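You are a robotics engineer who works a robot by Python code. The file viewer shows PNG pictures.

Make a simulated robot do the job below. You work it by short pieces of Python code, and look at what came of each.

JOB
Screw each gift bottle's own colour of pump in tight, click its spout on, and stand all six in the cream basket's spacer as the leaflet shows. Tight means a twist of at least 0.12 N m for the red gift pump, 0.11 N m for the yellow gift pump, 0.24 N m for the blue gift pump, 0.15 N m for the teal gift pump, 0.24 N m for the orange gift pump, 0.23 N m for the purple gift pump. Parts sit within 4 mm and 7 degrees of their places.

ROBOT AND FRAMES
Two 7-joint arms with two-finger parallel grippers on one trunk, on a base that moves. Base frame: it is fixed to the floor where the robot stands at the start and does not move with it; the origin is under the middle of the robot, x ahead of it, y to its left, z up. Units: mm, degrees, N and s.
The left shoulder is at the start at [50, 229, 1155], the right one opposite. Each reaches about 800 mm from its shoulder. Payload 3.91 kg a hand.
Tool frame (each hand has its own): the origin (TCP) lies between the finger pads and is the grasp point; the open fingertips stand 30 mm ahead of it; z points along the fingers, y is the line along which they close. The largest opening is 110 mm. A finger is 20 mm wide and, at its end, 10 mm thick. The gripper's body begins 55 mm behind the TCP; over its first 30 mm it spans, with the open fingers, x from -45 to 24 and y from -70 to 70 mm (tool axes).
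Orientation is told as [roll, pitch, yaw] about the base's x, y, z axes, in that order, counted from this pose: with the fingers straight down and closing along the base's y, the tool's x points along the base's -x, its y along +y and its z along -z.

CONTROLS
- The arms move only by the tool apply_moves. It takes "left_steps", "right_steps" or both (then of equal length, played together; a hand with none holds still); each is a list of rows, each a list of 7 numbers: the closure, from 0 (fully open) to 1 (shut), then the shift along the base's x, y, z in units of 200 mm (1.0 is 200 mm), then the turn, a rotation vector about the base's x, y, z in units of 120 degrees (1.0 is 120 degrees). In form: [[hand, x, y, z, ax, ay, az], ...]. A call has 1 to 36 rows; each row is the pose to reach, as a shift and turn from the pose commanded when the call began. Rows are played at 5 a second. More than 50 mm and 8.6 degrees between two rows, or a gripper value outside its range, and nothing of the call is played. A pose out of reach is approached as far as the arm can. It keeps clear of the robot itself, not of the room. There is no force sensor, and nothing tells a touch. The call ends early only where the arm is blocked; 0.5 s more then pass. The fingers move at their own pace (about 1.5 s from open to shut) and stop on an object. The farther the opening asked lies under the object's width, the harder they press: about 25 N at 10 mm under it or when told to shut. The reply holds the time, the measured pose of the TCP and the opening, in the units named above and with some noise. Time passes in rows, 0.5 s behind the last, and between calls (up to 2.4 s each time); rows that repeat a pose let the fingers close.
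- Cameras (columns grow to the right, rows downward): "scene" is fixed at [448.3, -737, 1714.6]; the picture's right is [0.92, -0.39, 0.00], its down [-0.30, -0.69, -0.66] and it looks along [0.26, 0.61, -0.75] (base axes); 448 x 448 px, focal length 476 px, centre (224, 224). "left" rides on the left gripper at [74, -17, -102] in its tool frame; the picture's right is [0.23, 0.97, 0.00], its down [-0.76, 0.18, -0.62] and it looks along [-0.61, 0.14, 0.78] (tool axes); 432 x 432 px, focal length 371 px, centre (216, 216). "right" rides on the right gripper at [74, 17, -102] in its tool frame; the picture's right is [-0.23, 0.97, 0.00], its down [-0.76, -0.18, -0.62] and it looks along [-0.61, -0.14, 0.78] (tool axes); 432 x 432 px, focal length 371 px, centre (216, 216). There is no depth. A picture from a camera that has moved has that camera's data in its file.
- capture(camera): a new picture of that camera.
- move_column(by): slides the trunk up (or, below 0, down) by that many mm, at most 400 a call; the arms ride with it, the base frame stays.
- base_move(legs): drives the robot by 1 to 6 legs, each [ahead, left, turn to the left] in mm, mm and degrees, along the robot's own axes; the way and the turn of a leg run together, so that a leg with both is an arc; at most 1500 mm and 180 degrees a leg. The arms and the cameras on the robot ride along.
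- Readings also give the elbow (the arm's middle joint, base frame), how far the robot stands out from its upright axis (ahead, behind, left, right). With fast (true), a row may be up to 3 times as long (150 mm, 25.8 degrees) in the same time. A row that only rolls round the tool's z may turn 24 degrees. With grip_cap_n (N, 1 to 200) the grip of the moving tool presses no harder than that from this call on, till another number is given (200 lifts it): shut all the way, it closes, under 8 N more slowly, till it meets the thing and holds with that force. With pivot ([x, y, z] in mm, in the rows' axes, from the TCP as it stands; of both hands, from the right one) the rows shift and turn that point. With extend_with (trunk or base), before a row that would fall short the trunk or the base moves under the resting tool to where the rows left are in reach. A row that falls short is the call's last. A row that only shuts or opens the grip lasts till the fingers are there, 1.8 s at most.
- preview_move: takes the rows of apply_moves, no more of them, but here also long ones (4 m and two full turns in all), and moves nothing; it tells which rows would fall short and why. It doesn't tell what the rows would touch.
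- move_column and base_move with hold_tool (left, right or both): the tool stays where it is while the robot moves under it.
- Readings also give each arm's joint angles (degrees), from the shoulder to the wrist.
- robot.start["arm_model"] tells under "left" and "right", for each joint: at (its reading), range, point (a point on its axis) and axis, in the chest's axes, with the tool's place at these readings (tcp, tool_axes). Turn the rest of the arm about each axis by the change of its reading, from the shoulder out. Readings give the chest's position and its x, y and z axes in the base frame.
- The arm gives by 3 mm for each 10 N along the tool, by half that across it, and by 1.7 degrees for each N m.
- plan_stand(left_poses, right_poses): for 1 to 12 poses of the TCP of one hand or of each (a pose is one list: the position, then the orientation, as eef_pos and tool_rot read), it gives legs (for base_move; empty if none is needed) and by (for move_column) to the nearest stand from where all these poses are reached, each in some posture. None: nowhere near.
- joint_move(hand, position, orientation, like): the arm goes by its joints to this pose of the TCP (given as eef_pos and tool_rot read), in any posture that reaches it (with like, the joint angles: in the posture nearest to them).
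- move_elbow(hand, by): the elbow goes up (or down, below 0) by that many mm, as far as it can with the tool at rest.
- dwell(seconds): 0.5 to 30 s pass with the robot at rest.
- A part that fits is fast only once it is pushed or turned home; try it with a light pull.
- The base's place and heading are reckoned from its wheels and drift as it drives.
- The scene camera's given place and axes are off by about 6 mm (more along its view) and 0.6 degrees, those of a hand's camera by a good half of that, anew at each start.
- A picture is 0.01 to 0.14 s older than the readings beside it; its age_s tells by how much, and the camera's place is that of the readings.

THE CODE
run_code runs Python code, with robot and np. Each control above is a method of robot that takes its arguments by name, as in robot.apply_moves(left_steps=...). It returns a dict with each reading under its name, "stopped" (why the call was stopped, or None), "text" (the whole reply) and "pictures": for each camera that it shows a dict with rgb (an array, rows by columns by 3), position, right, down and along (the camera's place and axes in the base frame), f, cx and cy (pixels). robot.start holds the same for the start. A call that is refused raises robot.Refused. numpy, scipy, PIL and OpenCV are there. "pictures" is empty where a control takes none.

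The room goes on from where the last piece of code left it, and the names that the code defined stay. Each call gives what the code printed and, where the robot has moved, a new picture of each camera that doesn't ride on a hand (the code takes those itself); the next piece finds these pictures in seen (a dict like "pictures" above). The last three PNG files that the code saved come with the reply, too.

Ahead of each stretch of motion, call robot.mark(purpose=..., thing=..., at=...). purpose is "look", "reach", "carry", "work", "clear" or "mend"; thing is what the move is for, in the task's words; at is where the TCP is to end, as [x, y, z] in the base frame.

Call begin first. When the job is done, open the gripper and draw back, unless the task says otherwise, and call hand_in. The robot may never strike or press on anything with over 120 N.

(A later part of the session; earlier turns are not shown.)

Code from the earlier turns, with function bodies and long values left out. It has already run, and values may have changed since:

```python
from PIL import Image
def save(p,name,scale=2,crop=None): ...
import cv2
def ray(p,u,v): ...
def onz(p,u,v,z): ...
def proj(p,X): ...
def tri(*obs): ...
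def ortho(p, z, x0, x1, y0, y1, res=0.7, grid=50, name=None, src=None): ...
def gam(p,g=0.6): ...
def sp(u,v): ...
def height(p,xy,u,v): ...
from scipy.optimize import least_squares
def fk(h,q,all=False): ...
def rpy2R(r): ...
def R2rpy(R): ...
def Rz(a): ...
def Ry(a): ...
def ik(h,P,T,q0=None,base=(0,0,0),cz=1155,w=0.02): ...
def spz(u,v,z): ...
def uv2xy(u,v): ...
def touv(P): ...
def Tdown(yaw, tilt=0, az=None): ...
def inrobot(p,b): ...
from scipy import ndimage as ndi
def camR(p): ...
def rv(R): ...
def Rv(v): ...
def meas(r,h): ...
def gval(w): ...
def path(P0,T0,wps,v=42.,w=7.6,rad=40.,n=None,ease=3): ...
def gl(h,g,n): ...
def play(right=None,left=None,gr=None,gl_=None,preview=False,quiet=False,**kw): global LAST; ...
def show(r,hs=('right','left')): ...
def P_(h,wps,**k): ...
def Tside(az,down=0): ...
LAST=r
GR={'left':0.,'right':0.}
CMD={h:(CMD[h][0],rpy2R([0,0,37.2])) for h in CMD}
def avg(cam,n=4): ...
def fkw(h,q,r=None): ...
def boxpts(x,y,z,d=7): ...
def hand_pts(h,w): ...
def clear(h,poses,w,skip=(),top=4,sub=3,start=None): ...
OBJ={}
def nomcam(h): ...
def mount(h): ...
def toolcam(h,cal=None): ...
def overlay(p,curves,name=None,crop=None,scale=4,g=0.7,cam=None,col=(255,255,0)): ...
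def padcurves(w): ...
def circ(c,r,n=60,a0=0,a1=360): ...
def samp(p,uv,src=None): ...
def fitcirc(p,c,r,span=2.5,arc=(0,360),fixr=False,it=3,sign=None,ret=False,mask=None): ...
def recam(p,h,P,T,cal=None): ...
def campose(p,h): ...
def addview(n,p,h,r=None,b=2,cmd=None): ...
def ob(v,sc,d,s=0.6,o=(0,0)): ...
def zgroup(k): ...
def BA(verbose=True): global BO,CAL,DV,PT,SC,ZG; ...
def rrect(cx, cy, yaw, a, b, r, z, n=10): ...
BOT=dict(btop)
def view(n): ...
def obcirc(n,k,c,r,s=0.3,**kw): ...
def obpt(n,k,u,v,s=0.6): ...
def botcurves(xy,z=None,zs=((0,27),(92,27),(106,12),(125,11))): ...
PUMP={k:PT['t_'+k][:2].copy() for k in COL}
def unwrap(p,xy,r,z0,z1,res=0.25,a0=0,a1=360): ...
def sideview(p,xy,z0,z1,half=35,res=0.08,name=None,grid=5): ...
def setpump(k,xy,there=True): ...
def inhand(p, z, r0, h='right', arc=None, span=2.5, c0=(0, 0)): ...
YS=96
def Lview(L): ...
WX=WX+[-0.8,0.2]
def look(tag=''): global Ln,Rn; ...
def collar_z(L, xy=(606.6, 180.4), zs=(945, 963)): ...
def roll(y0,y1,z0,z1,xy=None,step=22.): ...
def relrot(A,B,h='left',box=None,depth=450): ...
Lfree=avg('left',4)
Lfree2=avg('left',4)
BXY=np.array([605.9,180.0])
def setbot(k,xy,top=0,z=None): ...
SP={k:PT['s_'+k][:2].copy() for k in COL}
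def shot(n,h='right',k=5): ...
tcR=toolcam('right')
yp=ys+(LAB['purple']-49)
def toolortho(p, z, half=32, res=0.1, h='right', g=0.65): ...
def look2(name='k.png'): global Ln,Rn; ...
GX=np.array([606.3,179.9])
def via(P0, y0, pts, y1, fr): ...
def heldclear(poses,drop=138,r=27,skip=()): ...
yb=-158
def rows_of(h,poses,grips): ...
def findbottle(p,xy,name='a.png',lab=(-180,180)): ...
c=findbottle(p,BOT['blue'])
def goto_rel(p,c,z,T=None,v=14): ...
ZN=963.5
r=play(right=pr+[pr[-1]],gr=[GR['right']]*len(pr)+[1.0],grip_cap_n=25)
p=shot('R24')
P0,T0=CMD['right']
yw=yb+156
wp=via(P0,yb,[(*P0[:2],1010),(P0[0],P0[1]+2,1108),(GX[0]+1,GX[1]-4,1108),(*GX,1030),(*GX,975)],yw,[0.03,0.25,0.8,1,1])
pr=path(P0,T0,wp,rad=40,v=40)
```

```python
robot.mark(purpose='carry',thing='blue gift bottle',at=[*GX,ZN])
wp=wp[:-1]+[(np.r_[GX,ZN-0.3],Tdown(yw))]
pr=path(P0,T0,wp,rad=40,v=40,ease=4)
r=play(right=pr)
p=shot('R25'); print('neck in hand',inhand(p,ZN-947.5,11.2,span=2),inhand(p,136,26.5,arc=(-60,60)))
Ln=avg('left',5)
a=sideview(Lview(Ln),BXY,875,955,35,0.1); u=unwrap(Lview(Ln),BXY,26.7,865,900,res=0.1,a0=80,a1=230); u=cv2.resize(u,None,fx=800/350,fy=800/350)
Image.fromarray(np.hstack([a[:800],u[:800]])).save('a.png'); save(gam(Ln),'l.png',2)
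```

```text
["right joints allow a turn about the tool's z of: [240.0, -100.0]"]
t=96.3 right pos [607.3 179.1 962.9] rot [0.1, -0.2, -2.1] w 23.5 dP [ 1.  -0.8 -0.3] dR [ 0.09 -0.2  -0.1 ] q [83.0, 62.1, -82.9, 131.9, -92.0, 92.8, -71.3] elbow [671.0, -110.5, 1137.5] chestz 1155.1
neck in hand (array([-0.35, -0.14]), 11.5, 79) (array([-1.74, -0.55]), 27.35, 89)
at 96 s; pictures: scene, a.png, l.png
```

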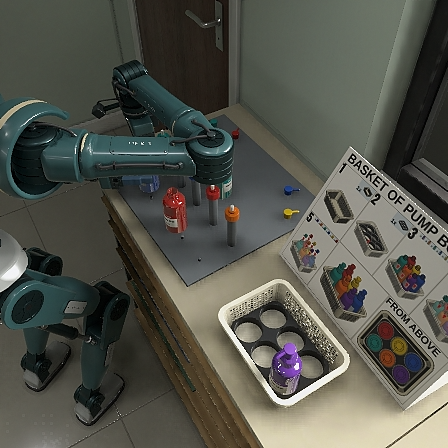

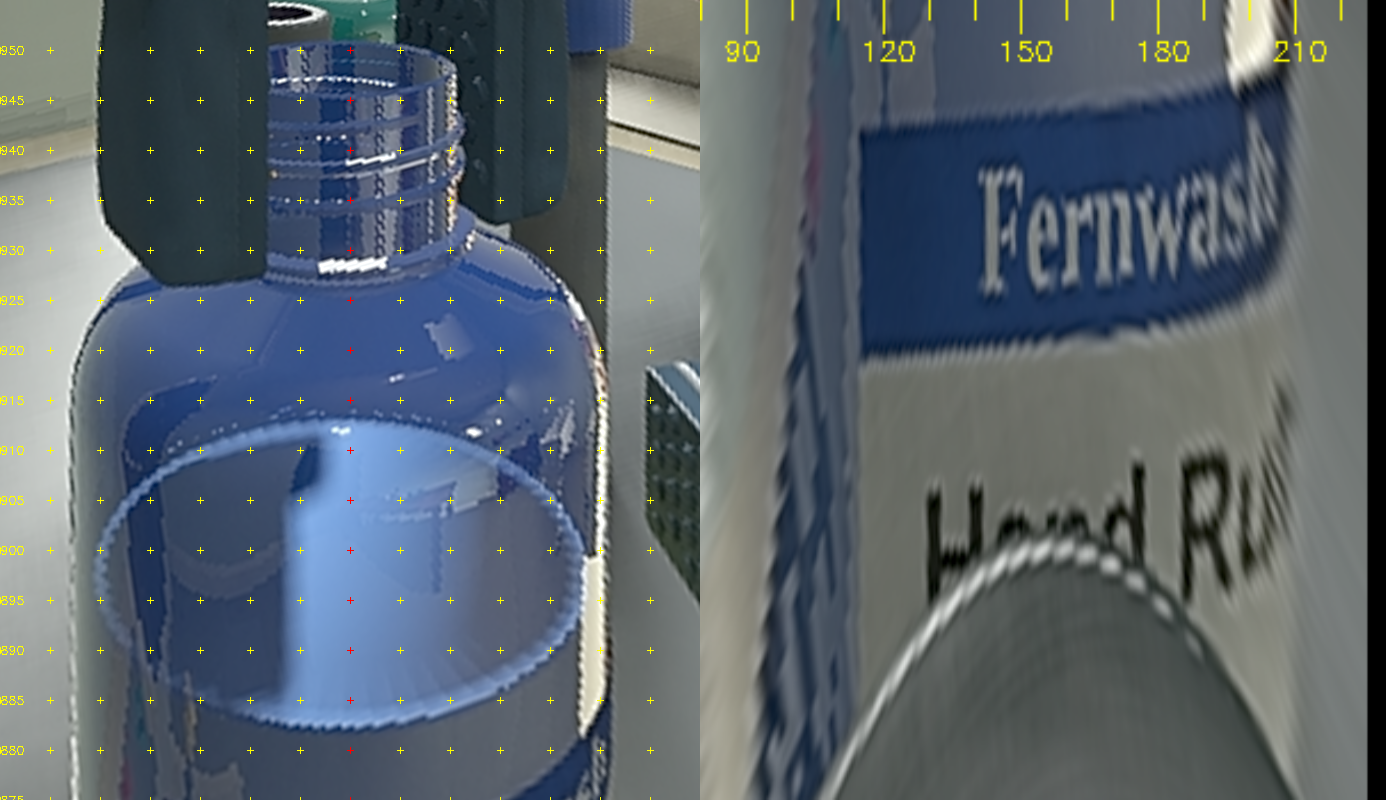

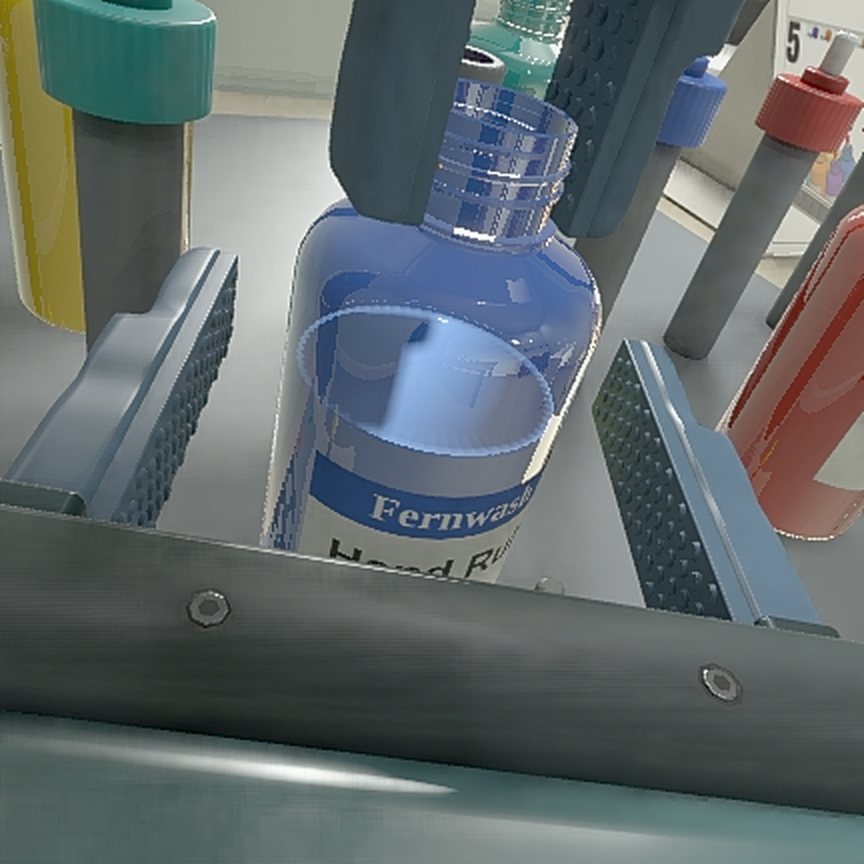

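```python
def handover_and_reach_pump(k,shift,yp,cur):
    P0,T0=CMD['right']; Pn=P0+np.array(shift,float)
    Pp=np.r_[PUMP[k],953.]
    wp=via(Pn,cur,[(*Pn[:2],1008),(*PUMP[k],1008),Pp],yp,[0.1,0.95,1])
    pr=path(Pn,T0,wp,rad=26,v=36,ease=4)
    setbot(k,BXY); clear('right',pr[1:],46,skip=('b_'+k,'p_'+k))
    robot.mark(purpose='reach',thing=k+' gift pump',at=Pp.tolist())
    r=play(right=[(Pn,T0)]*3+pr,gr=[1,1,gval(46)],left=[CMD['left']],gl_=[GR['left'],1.0])
    p=shot('Rp_'+k); o=inhand(p,13.5,15.6,arc=(-70,250)); print('collar in hand',o,inhand(p,-4,4,span=2))
    overlay(p,[circ([*o[0],13.5],o[1])],'r.png',(100,60,340,300),3,0.7,tcR)
    return o[0]
d=1.1*Rz(-120)[:,0]+[0,0,-0.7]
o=handover_and_reach_pump('blue',d,48,yw)
Ln=avg('left',5); sideview(Lview(Ln),BXY,875,955,35,0.1,'a.png');
```

```text
right clear: [('b_teal', (21.5, 'finger', 9)), ('p_red', (28.2, 'finger', 9)), ('p_purple', (38.9, 'finger', 9)), ('b_red', (49.5, 'finger', 9))]
["left joints allow a turn about the tool's z of: [130.0, -110.0]", "right joints allow a turn about the tool's z of: [320.0, -20.0]"]
t=100.1 right pos [700.7  69.1 951.3] rot [0.1, 0.2, 47.9] w 45.5 dP [ 0.05 -0.72 -1.7 ] dR [-0.08  0.21 -0.1 ] q [77.2, 84.6, -79.4, 123.3, -92.0, 89.1, -152.3] elbow [608.5, -215.6, 1149.3] chestz 1155.1
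t=100.1 left pos [597.9 183.7 895.5] rot [-62.8, 89.7, 95.2] w 52.9 dP [0.37 0.45 0.5 ] dR [ 0.3   0.03 -0.  ] q [40.1, 7.7, -95.0, 100.2, -52.2, -36.2, -88.2] elbow [252.1, 504.7, 917.3] chestz 1155.1
collar in hand (array([0.93, 0.24]), 15.43, 72) (array([ 0.61, -0.01]), 3.02, 76)
at 100 s; pictures: scene, r.png, a.png
```

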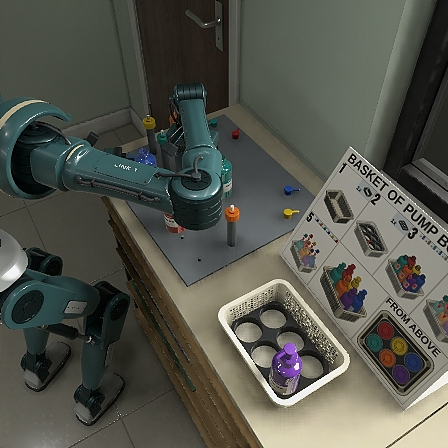

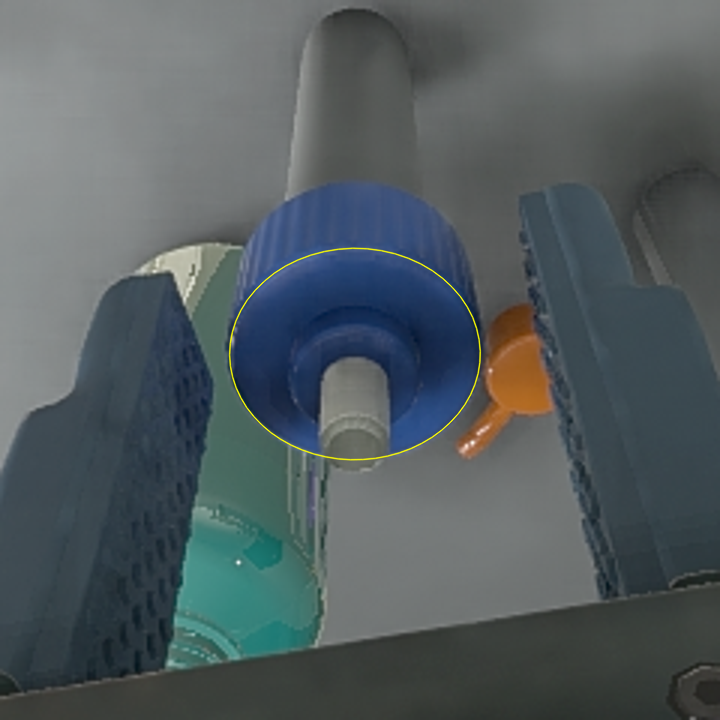

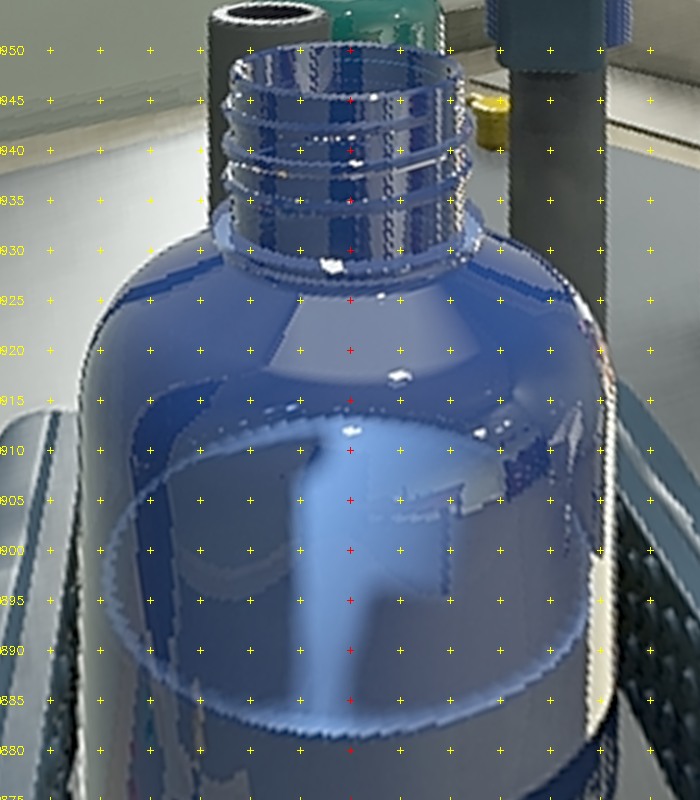

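```python
def fetch_pump(k,yp,bxy):
    P0,T0=CMD['right']
    robot.mark(purpose='carry',thing=k+' gift pump',at=[*bxy,966])
    pr=path(P0,T0,[(P0+[0,0,137],T0),((*bxy,1088),Tdown(YS))],v=38,rad=24)
    r=play(right=[CMD['right']]+pr,gr=1.0,grip_cap_n=15); assert 28<r['right_grip_width']<33
    setpump(k,PUMP[k],False)
    p=shot('Rn_'+k); o=inhand(p,13.5,15.6,arc=(-70,250)); print('collar in hand',o)
    a=np.degrees(np.arctan2(*(np.array(bxy)-p['position'][:2])[::-1]))
    c1,r1,m1=fitcirc(p,[*bxy,917],26.7,span=2.5,arc=(a-100,a+100)); c2,r2,m2=fitcirc(p,[*(c1[:2]+[-.2,-.5]),947.5],10.8,span=1.2)
    print('shoulder',c1[:2]-p['P'][:2],round(r1,2),m1,'neck',c2[:2]-p['P'][:2],round(r2,2),m2)
    overlay(p,[circ(c1,r1),circ(c2,r2)],'r.png',(150,0,290,230),5,0.7)
    return c1[:2]-p['P'][:2],c2[:2]-p['P'][:2]
rel=fetch_pump('blue',48,(607.6,178.8))
```

```text
["right joints allow a turn about the tool's z of: [340.0, 0.0]"]
t=103.8 right pos [ 605.7  179.7 1087.7] rot [0.2, 0.0, 95.9] w 31.3 dP [-1.9  0.9 -0.3] dR [-0.02  0.2  -0.1 ] q [95.4, 58.5, -70.0, 126.6, -72.3, 107.7, -167.5] elbow [678.7, -97.0, 1182.5] chestz 1157.2
collar in hand (array([0.94, 0.34]), 15.54, 60)
shoulder [0.13 1.28] 26.73 72 neck [-0.18  0.2 ] 11.31 70
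at 104 s; pictures: scene, r.png
```

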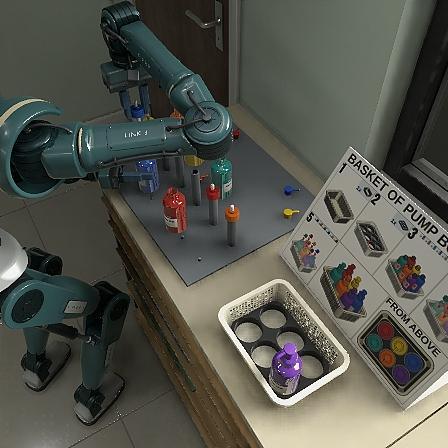

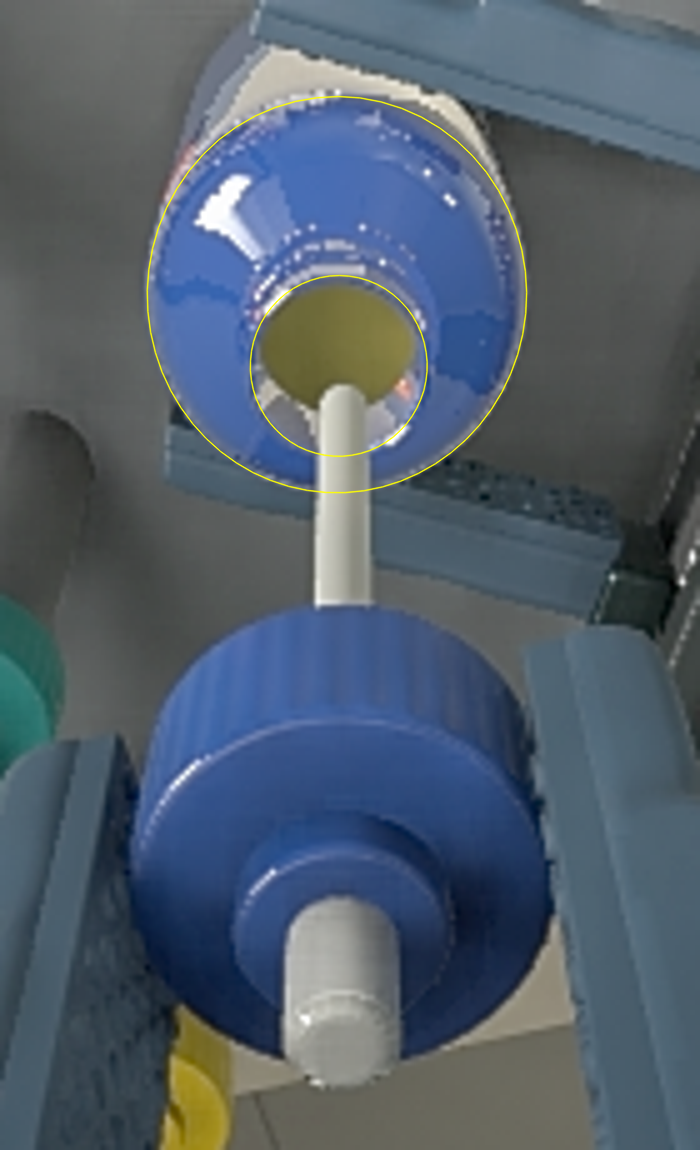

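```python
def seat_pump(rel):
    global WX,Lfree
    Lfree=avg('left',4)
    WX=CMD['right'][0][:2]+rel[0]-np.array([0.97,0.0]); print('WX',WX)
    P0,T0=CMD['right']
    pr=path(P0,T0,[((*WX,1070),Tdown(YS)),((*WX,984),Tdown(YS))],v=34,rad=10,ease=2); pr+=[(np.r_[WX,z],Tdown(YS)) for z in(977,971.5,968,966)]
    r=play(right=pr); look(); print(collar_z(Ln))
seat_pump(rel)
```

```text
WX [606.76 180.08]
["right joints allow a turn about the tool's z of: [340.0, 0.0]"]
t=105.9 right pos [608.5 180.8 968.8] rot [0.1, 0.0, 95.9] w 31.3 dP [1.74 0.72 2.8 ] dR [-0.01  0.1  -0.1 ] q [82.4, 61.9, -80.7, 131.6, -90.9, 94.3, -169.5] elbow [673.9, -110.5, 1137.5] chestz 1154.2
cam pose [606.02 180.5  966.92] [ 0.08  0.04 96.02] inhand (array([1.02, 0.35]), 15.6, 63) (array([1.53, 0.44]), 4.01, 80)
956.9
at 106 s; pictures: scene, k.png
```

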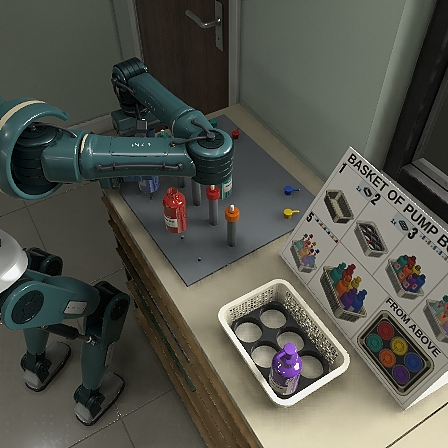

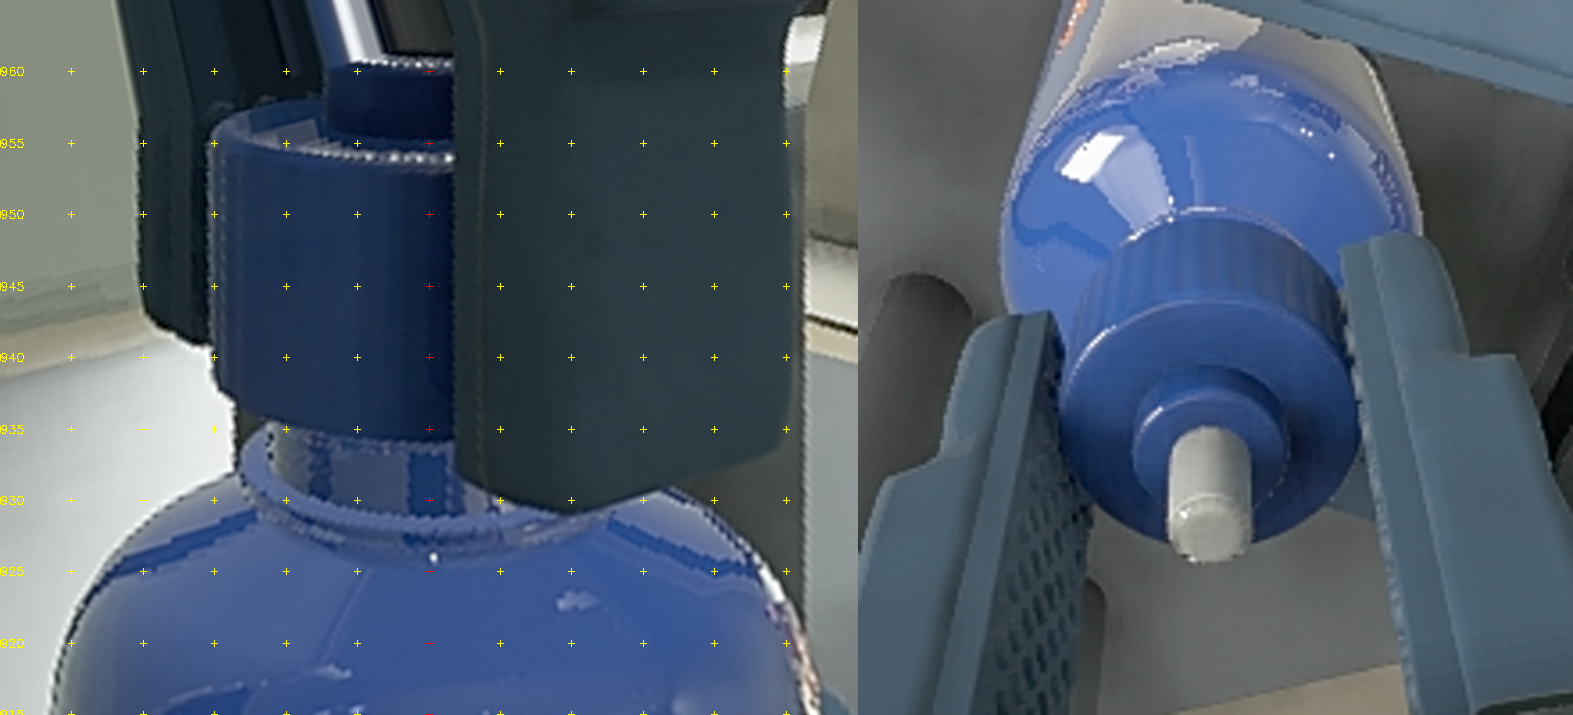

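```python
def stroke1(k):
    robot.mark(purpose='work',thing=k+' gift pump',at=[*WX,961.5])
    z0=collar_z(Ln); r=play(right=roll(YS,YS-338,965.7,962.8,step=23),quiet=True)
    L=avg('left',4); z1=collar_z(L); print('stroke 1: collar',z0,'->',z1,'left yaw',relrot(Lfree,L),'right lag',rv(meas(r,'right')[1]@CMD['right'][1].T)[2].round(2)); return z0-z1
def stroke2(k,cap,y0=50,y1=-200):
    global Lfree2
    z=964.0
    pr=[(np.array([*WX,z]),Tdown(YS-338))]*2+roll(YS-338,y0,z,z,step=23.5)
    r=play(right=pr+[pr[-1]],gr=[gval(40)]*len(pr)+[1.0],grip_cap_n=cap,quiet=True); Lfree2=avg('left',4)
    lag0=rv(meas(r,'right')[1]@CMD['right'][1].T)[2]; l0=rv(meas(r,'left')[1]@CMD['left'][1].T)[2]
    ym=y1+56; zm=z-0.5-(y0-ym)/360*4
    pr=roll(y0,ym,z-0.5,zm,step=23)[:-1]+[(np.r_[WX,zm-0.4*t],Tdown(ym+(y1-ym)*t)) for t in(0,.27,.5,.7,.87,1)]
    r=play(right=pr); look()
    print('stroke 2: collar',collar_z(Ln),'left yaw (camera)',relrot(Lfree2,Ln),'right lag',(rv(meas(r,'right')[1]@CMD['right'][1].T)[2]-lag0).round(2),'left reading',(rv(meas(r,'left')[1]@CMD['left'][1].T)[2]-l0).round(2))
d=stroke1('blue'); assert d>3.0
stroke2('blue',25)
```

```text
stroke 1: collar 956.9 -> 953.5 left yaw (-0.002, 0.022, 80) right lag 0.2
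["right joints allow a turn about the tool's z of: [40.0, -290.0]"]
t=117.0 right pos [606.5 178.6 961.8] rot [0.3, 0.1, 160.5] w 31.4 dP [-0.26 -1.48  0.86] dR [-0.32  0.01  0.5 ] q [79.2, 61.8, -78.5, 131.7, -92.3, 95.1, 125.9] elbow [672.5, -114.9, 1126.6] chestz 1155.2
cam pose [605.61 178.94 960.5 ] [  0.37   0.15 160.38] inhand (array([-1.28,  0.04]), 15.67, 67) (array([-0.77,  0.14]), 4.12, 78)
stroke 2: collar 951.75 left yaw (camera) (-0.613, 0.036, 79) right lag 0.4 left reading -0.5
at 117 s; pictures: scene, k.png
```

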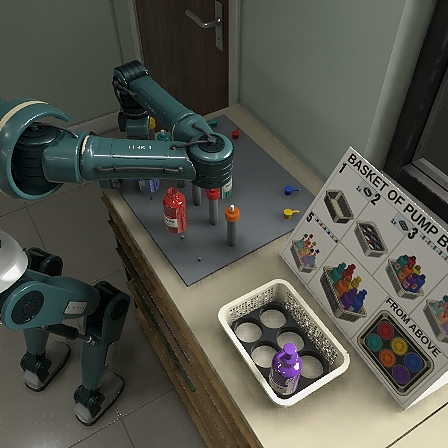

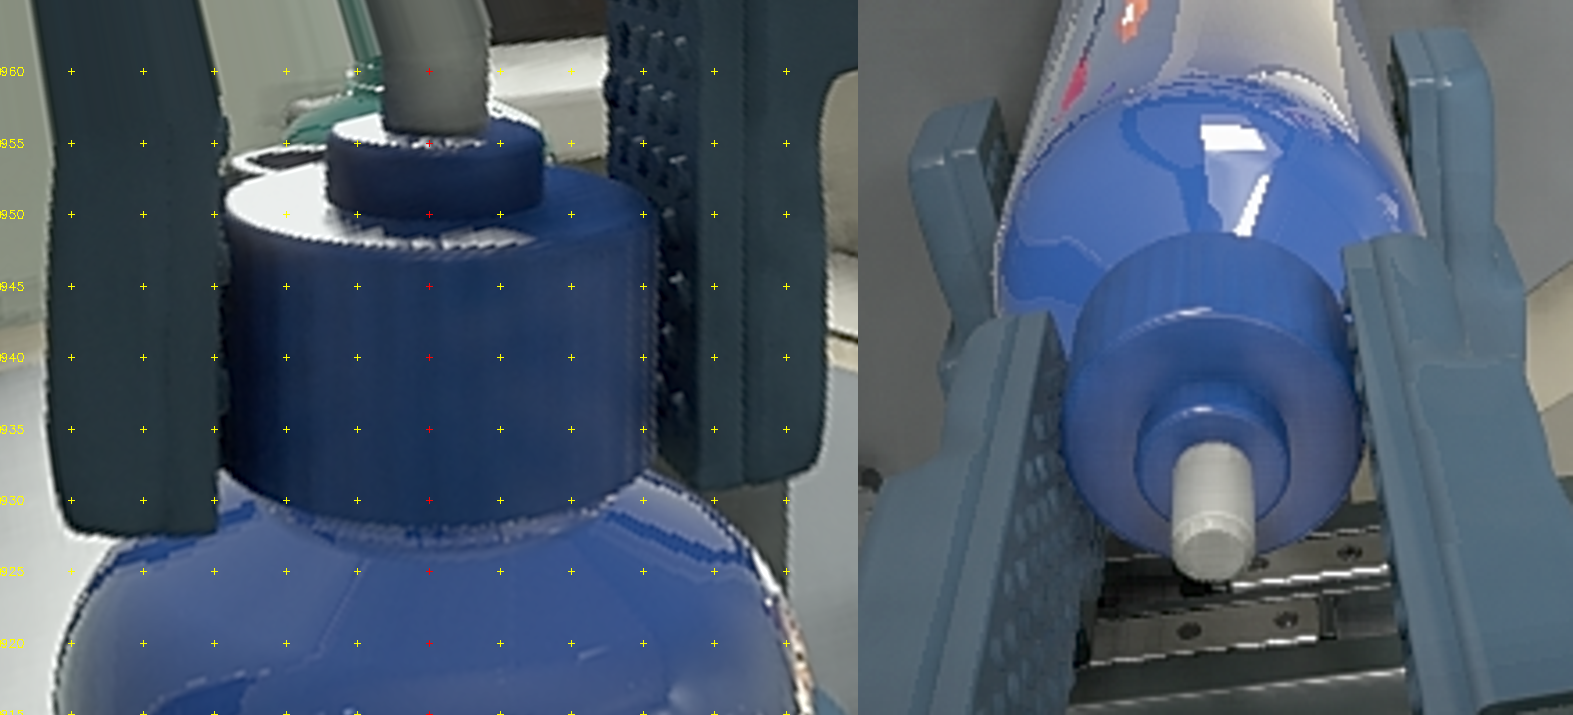

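```python
def relpose(A,B,h,depthz,mask):
    """small motion of a hand camera between two pictures from tracked features of guessed depth"""
    g=lambda p: cv2.cvtColor(np.clip(255*(p['f32']/p['f32'][mask>0].mean()*0.35)**0.7,0,255).astype(np.uint8),cv2.COLOR_RGB2GRAY)
    a,b=g(A),g(B); pts=cv2.goodFeaturesToTrack(a,150,0.01,4,mask=mask); q,st,_=cv2.calcOpticalFlowPyrLK(a,b,pts,None,winSize=(13,13),maxLevel=1)
    pts=pts[st[:,0]>0,0]+.5; q=q[st[:,0]>0,0]+.5
    X=np.array([depthz(A,u,v) for u,v in pts]); P,T=A['P'],A['T']
    f=lambda x: np.r_[(proj(recam(A,h,P+x[:3],Rv(x[3:])@T),X)-q).ravel(),x[:3]*0.05,x[3:5]*0.3]
    so=least_squares(f,np.zeros(6),loss='cauchy',f_scale=0.15); return so.x,len(pts),np.median(np.abs(so.fun))
def release_measure(w=40):
    r0=LAST; A=recam(Rn,'right',*CMD['right']); LA=Ln
    r=play(right=[CMD['right']]*2,gr=gval(w),quiet=True); B=avg('right',4); LB=avg('left',4)
    dy=lambda h: rv(meas(r0,h)[1]@meas(r,h)[1].T)[2].round(2)
    print('spring-back: right reading',dy('right'),'right camera reading',rv(campose(Rn,'right')[1]@campose(B,'right')[1].T)[2].round(2),'q7',round(r['right_joint angles'][6]-r0['right_joint angles'][6],2),
          '| left reading',dy('left'),'left camera reading',rv(campose(LA,'left')[1]@campose(LB,'left')[1].T)[2].round(2),'left picture',relrot(LB,LA),'collar',collar_z(LB))
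    return A,B,LB
A,B,LB=release_measure()
Image.fromarray(np.hstack([gam(A)['rgb'],gam(B)['rgb']])).resize((1728,864),Image.BICUBIC).save('a.png')
u=unwrap(Lview(LB),(606.9,179.6),26.7,865,900,res=0.1,a0=80,a1=230); Image.fromarray(cv2.resize(u,None,fx=2.5,fy=2)).save('b.png')
```

```text
spring-back: right reading 0.5 right camera reading 0.55 q7 0.6 | left reading -0.7 left camera reading -0.78 left picture (-0.669, 0.054, 80) collar 951.75
at 118 s; pictures: scene, a.png, b.png
```

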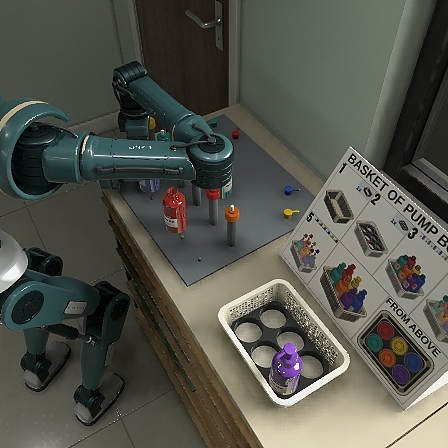

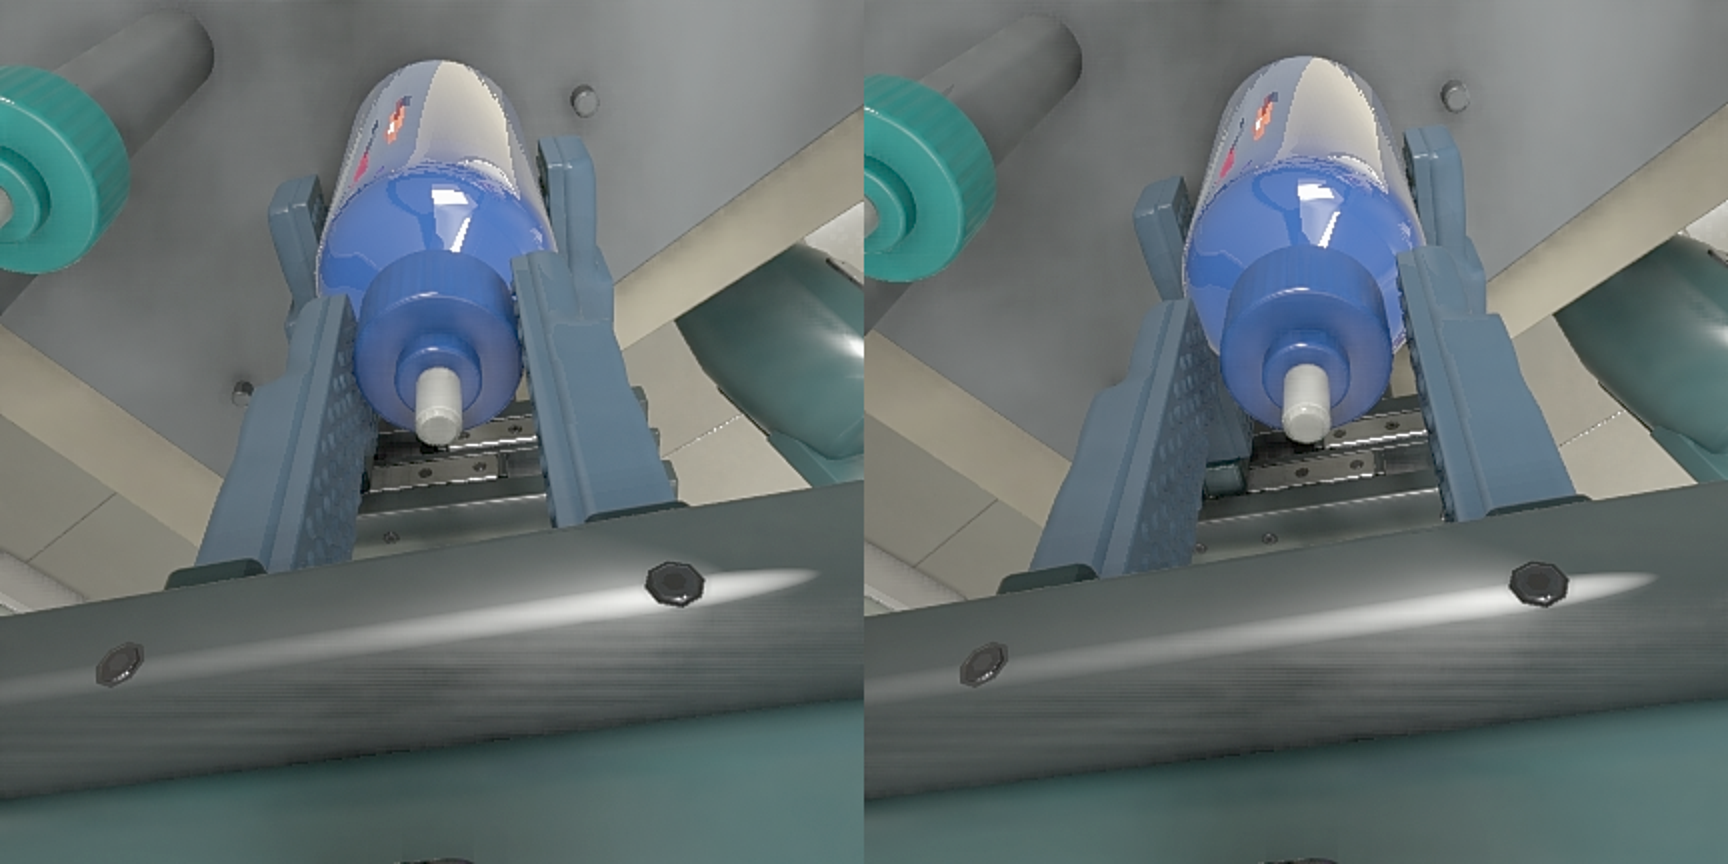

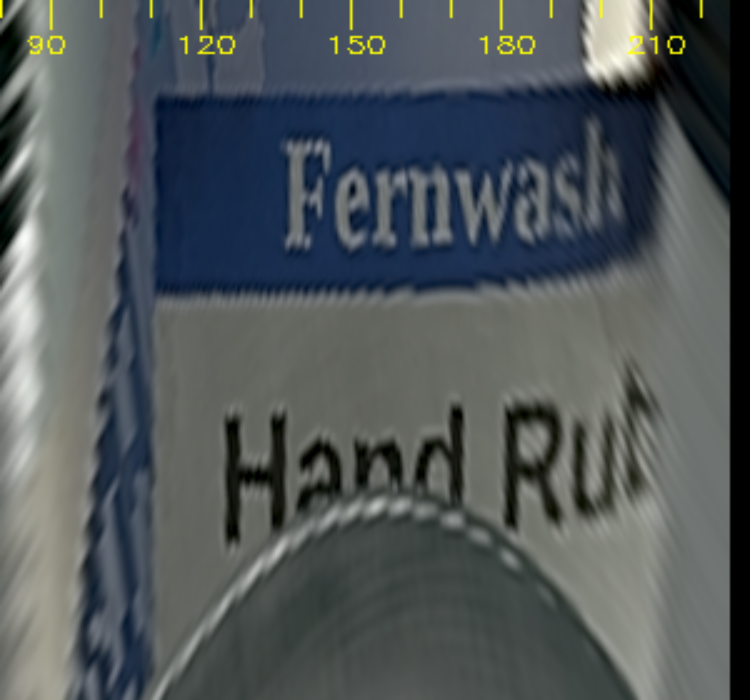

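```python
def leftfit(L,xy=(606.6,180.0),name='b.png'):
    p=Lview(L); d=np.array(xy)-p['position'][:2]; D=np.linalg.norm(d); d/=D; e=np.array([d[1],-d[0]])
    s=np.arange(-22,22,0.05); z=np.arange(936,946,0.5)
    X=np.stack([xy[0]+e[0]*s[None]+0*z[:,None],xy[1]+e[1]*s[None]+0*z[:,None],z[:,None]+0*s[None]],-1)
    I=samp(p,proj(p,X)).mean(0); g=np.linalg.norm(ndi.gaussian_filter1d(I,4,axis=0,order=1),axis=1)
    l=s[(s>-17.5)&(s<-14)][g[(s>-17.5)&(s<-14)].argmax()]; r_=s[(s>14)&(s<17.5)][g[(s>14)&(s<17.5)].argmax()]
    c=np.array(xy)+e*(l+r_)/2; print('collar edges',l.round(2),r_.round(2),'centre',c)
    u=unwrap(p,c,26.7,865,900,res=0.1,a0=80,a1=230); u=cv2.resize(u,None,fx=2.5,fy=2); a=sideview(p,c,895,965,35,0.1)
    Image.fromarray(np.hstack([a[:700],u[:700]])).save(name); return c
del OBJ['s_blue']; setbot('blue',WX,1)
ys=-29; P0,T0=CMD['right']; cur=-200
wp=via(P0,cur,[(*WX,1008),(770,110,1015),(*SP['blue'],960),(*SP['blue'],885)],ys,[0.08,0.55,0.97,1])
pr=path(P0,T0,wp,rad=40,ease=4); print(len(pr)); clear('right',pr[2:]+[(np.r_[SP['blue'],858],Tdown(ys))],40,skip=('b_blue',),top=5); r_=play(right=pr,preview=True)
robot.mark(purpose='reach',thing='blue spout',at=[*SP['blue'],858])
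if 'every row is in reach' in r_['text']:
    r=play(right=pr)
    def seespout(k,z=843.2):
        p=shot('Rs_'+k); c,rr,m=fitcirc(p,[*SP[k],z],10.6,span=3); print('spout',c,round(rr,2),m,'rel',c-p['P'])
        ortho(p,z,c[0]-35,c[0]+35,c[1]-35,c[1]+35,0.1,5,name='a.png'); return p,c
    p,c=seespout('blue'); LB=avg('left',5); leftfit(LB)
```

```text
27
right clear: [('table', (5.0, 'finger', 25)), ('b_teal', (18.1, 'finger', 14)), ('wall', (21.5, 'body', 21)), ('s_yellow', (34.7, 'finger', 25)), ('p_teal', (41.3, 'finger', 3))]
every row is in reach
["right joints allow a turn about the tool's z of: [290.0, -50.0]"]
t=123.6 right pos [930.6   9.2 885.2] rot [-0.2, 0.2, -29.3] w 40.0 dP [-0.96  0.95  0.2 ] dR [-0.08  0.27 -0.3 ] q [71.1, 63.9, -75.2, 58.2, -95.7, 83.8, -120.1] elbow [660.7, -128.0, 1107.0] chestz 1154.2
spout [932.16   7.37 843.2 ] 10.21 75 rel [  1.4   -1.71 -41.94]
collar edges -15.55 16.4 centre [606.38 179.63]
at 124 s; pictures: scene, a.png, b.png
```

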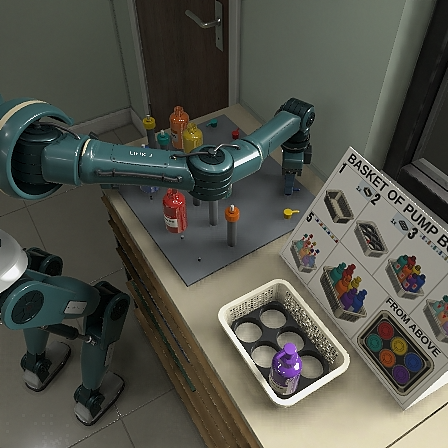

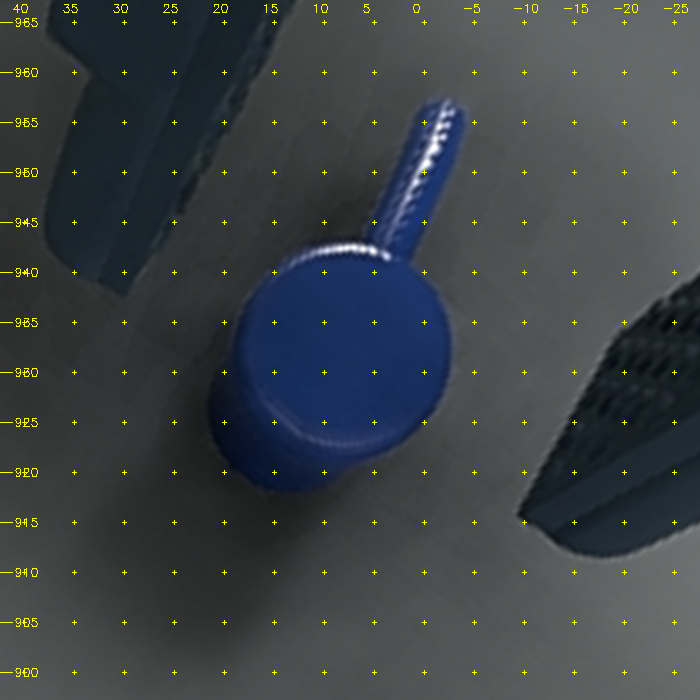

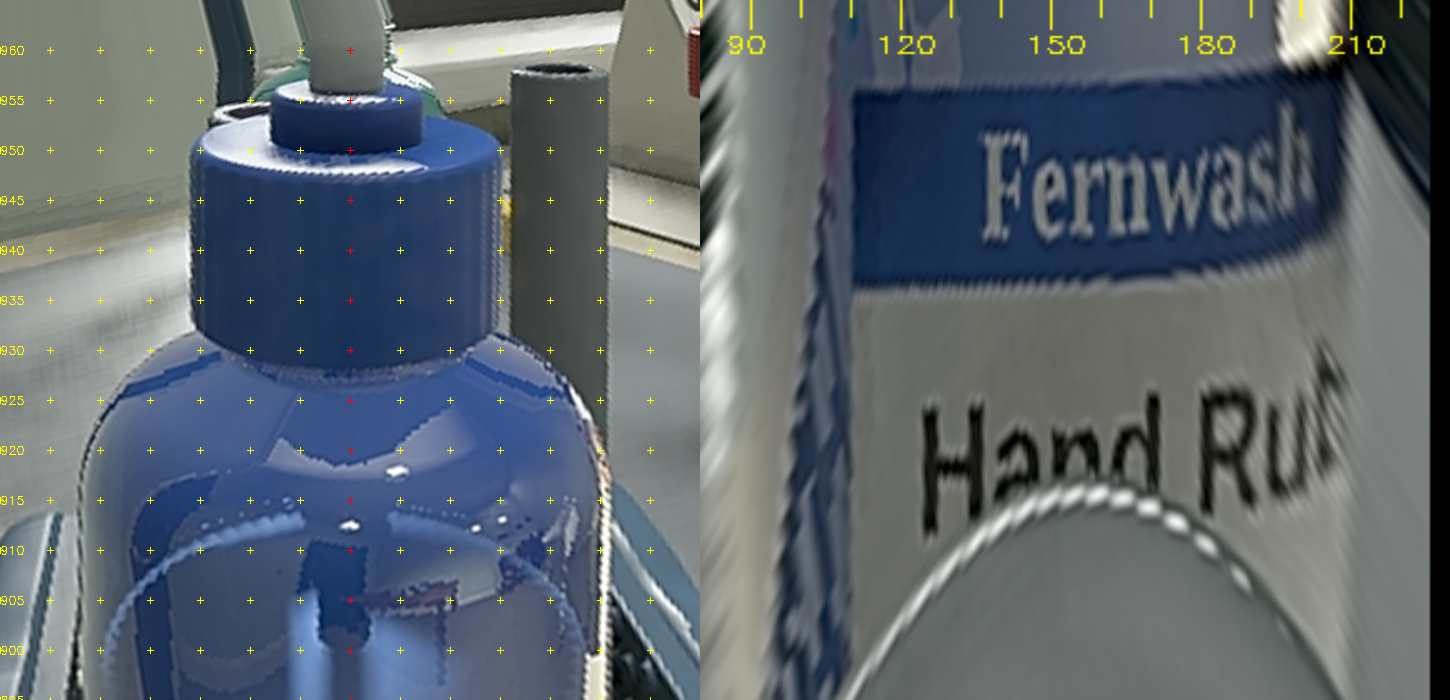

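```python
ZS=857.3
def take_spout(k,p,c,ys2,noz,lab,mid,dyaw=None):
    global yp
    pr=goto_rel(p,c,ZS,Tdown(ys2),v=12); r=play(right=pr,quiet=True)
    q=shot('Rs2_'+k); o0=inhand(q,ZS-843.2,10.6,span=2.5); print('before close',o0)
    P0,T0=CMD['right']; Pn=P0+T0@np.array([0,o0[0][1]-0.35,0])*(abs(o0[0][1]-0.35)>0.6)
    robot.mark(purpose='carry',thing=k+' spout',at=[*WX,987])
    r=play(right=[(Pn,T0)]*2,gr=[GR['right'],1.0],grip_cap_n=25,quiet=True); print('width',r['right_grip_width']); assert 17<r['right_grip_width']<22
    q2=shot('Rs3_'+k); o=inhand(q2,ZS-843.2,10.6,span=1.6,c0=(o0[0][0],0.4),arc=(110,250)); print('closed',o)
    yp=ys2+(dyaw if dyaw is not None else ((lab-noz+270)%360-270)); Tp=Tdown(yp)
    tgt=np.r_[WX,0]-Tp@np.array([o0[0][0],0,0])
    wp=via(Pn,ys2,[(*Pn[:2],900)]+mid+[(tgt[0]+12,tgt[1]-3,1030),(*tgt[:2],1005)],yp,[0]+list(np.linspace(0.15,0.97,len(mid)+1))+[1])
    pr=path(Pn,T0,wp,rad=36,ease=4); OBJ.pop('s_'+k,None); clear('right',pr[1:],20,skip=('b_'+k,)); print(len(pr),'yaw',yp)
    r_=play(right=pr,preview=True); assert 'every row is in reach' in r_['text']
    r=play(right=pr); q3=shot('Rs4_'+k)
    Image.fromarray(np.vstack([np.hstack([toolortho(q,ZS-843.2,32,0.1),toolortho(q2,ZS-843.2,32,0.1)]),np.hstack([toolortho(q3,ZS-843.2,32,0.1),toolortho(q3,1005-955.5,16,0.05)])])).save('a.png')
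    return o0[0]
def toolortho(p,z,half=32,res=0.1,h='right',g=0.65,cx=None):
    q=gam(p,g); t=toolcam(h); F=np.diag([1.,-1,-1]); cx=(0 if half>30 else 5) if cx is None else cx
    for k in('position','right','down','along'): q[k]=F@t[k]
    return ortho(q,-z,-half+cx,half+cx,-half,half,res,5)
o=take_spout('blue',p,c,-24,-20,173,[(925,12,990),(770,100,1025)])
```

```text
before close (array([1.  , 0.35]), 10.2, 77)
width 18.7
closed (array([1.38, 0.22]), 10.53, 77)
right clear: [('wall', (22.7, 'body', 2)), ('b_teal', (36.1, 'finger', 10)), ('table', (44.7, 'finger', 0)), ('s_yellow', (55.0, 'finger', 0))]
26 yaw -191
every row is in reach
["right joints allow a turn about the tool's z of: [50.0, -290.0]"]
t=131.5 right pos [ 605.8  179.9 1004.4] rot [-0.1, -0.1, 169.2] w 18.7 dP [ 0.02 -0.37 -0.6 ] dR [0.12 0.08 0.2 ] q [84.6, 61.1, -74.9, 131.3, -85.0, 99.5, 118.2] elbow [676.4, -107.3, 1148.4] chestz 1154.0
at 131 s; pictures: scene, a.png
```

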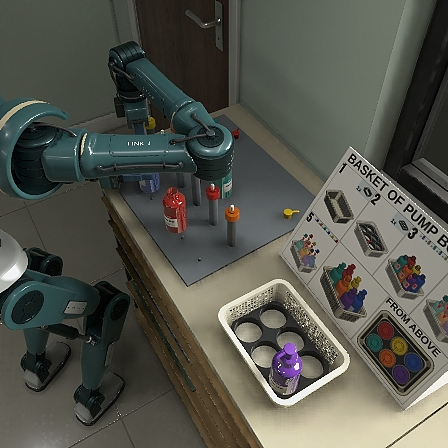

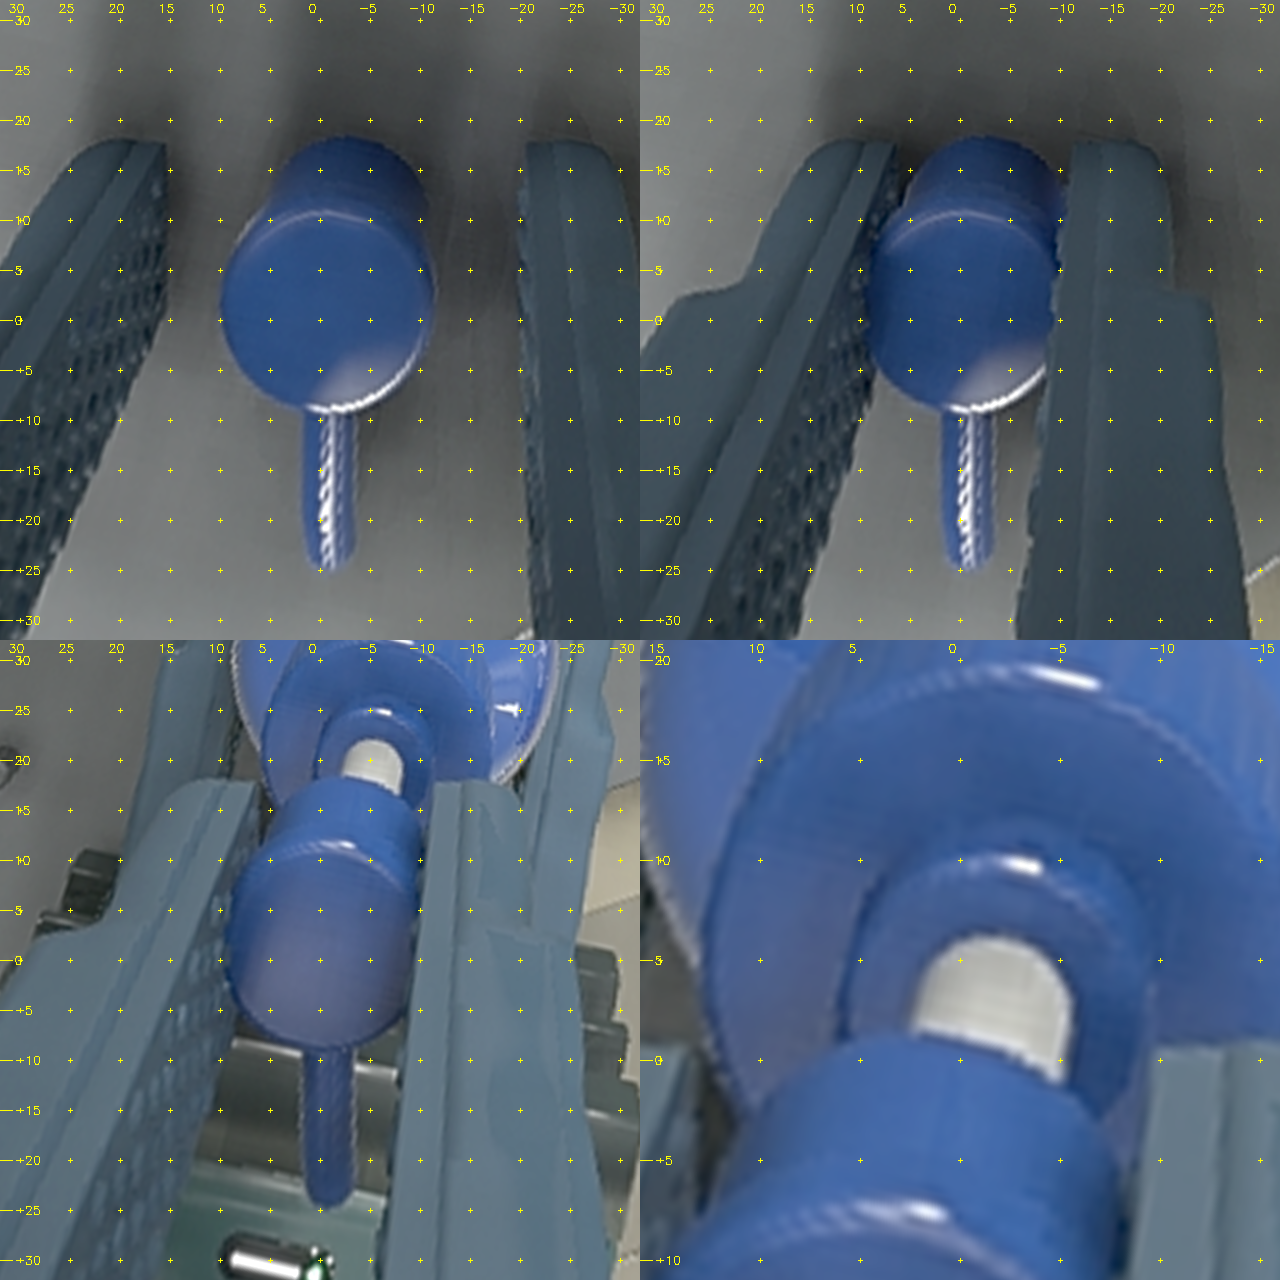

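```python
def spout_gap(L):
    p=Lview(L); a=sideview(p,WX,940,965,14,0.05); return a
def press_spout(k,dtool,dyaw,zhome=990.6,T=None):
    global Ln,Rn
    robot.mark(purpose='work',thing=k+' spout',at=[*WX,zhome])
    P0,T0=CMD['right']; Pn=P0+T0@np.array([*dtool,0]); T1=Rz(dyaw)@T0; x=Pn[:2]
    pr=[(np.r_[x,z],T1) for z in(P0[2]-1,zhome+10.5,zhome+7,zhome+3,zhome-1,zhome-4.5,zhome-6.5)]
    r=play(right=pr); La=avg('left',4); za=meas(r,'right')[0][2]
    r=play(right=[(np.r_[x,z],T1) for z in(zhome-2,zhome+1.2,zhome+2.5)]); Ln=avg('left',4); Rn=avg('right',3)
    print('pressed z',za,'pulled z',meas(r,'right')[0][2])
    Image.fromarray(np.hstack([spout_gap(La),spout_gap(Ln),toolortho(Rn,14.1,32,0.128)[:500]])).save('k.png')
press_spout('blue',(0.9,1.5),3)
```

```text
["right joints allow a turn about the tool's z of: [50.0, -280.0]"]
t=133.0 right pos [607.5 179.2 986.7] rot [0.0, 0.2, 171.6] w 18.7 dP [1.12 0.57 2.6 ] dR [-0.03 -0.2  -0.4 ] q [82.1, 61.7, -76.0, 131.7, -88.2, 97.8, 115.2] elbow [676.0, -108.0, 1138.1] chestz 1154.2
["right joints allow a turn about the tool's z of: [50.0, -280.0]"]
t=133.9 right pos [607.2 179.3 989.4] rot [0.1, 0.0, 171.6] w 18.7 dP [ 0.82  0.67 -3.7 ] dR [-0.1   0.01 -0.4 ] q [82.4, 61.7, -75.7, 131.7, -87.6, 98.1, 115.2] elbow [676.0, -108.0, 1138.1] chestz 1153.9
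pressed z 986.7 pulled z 989.4
at 134 s; pictures: scene, k.png
```

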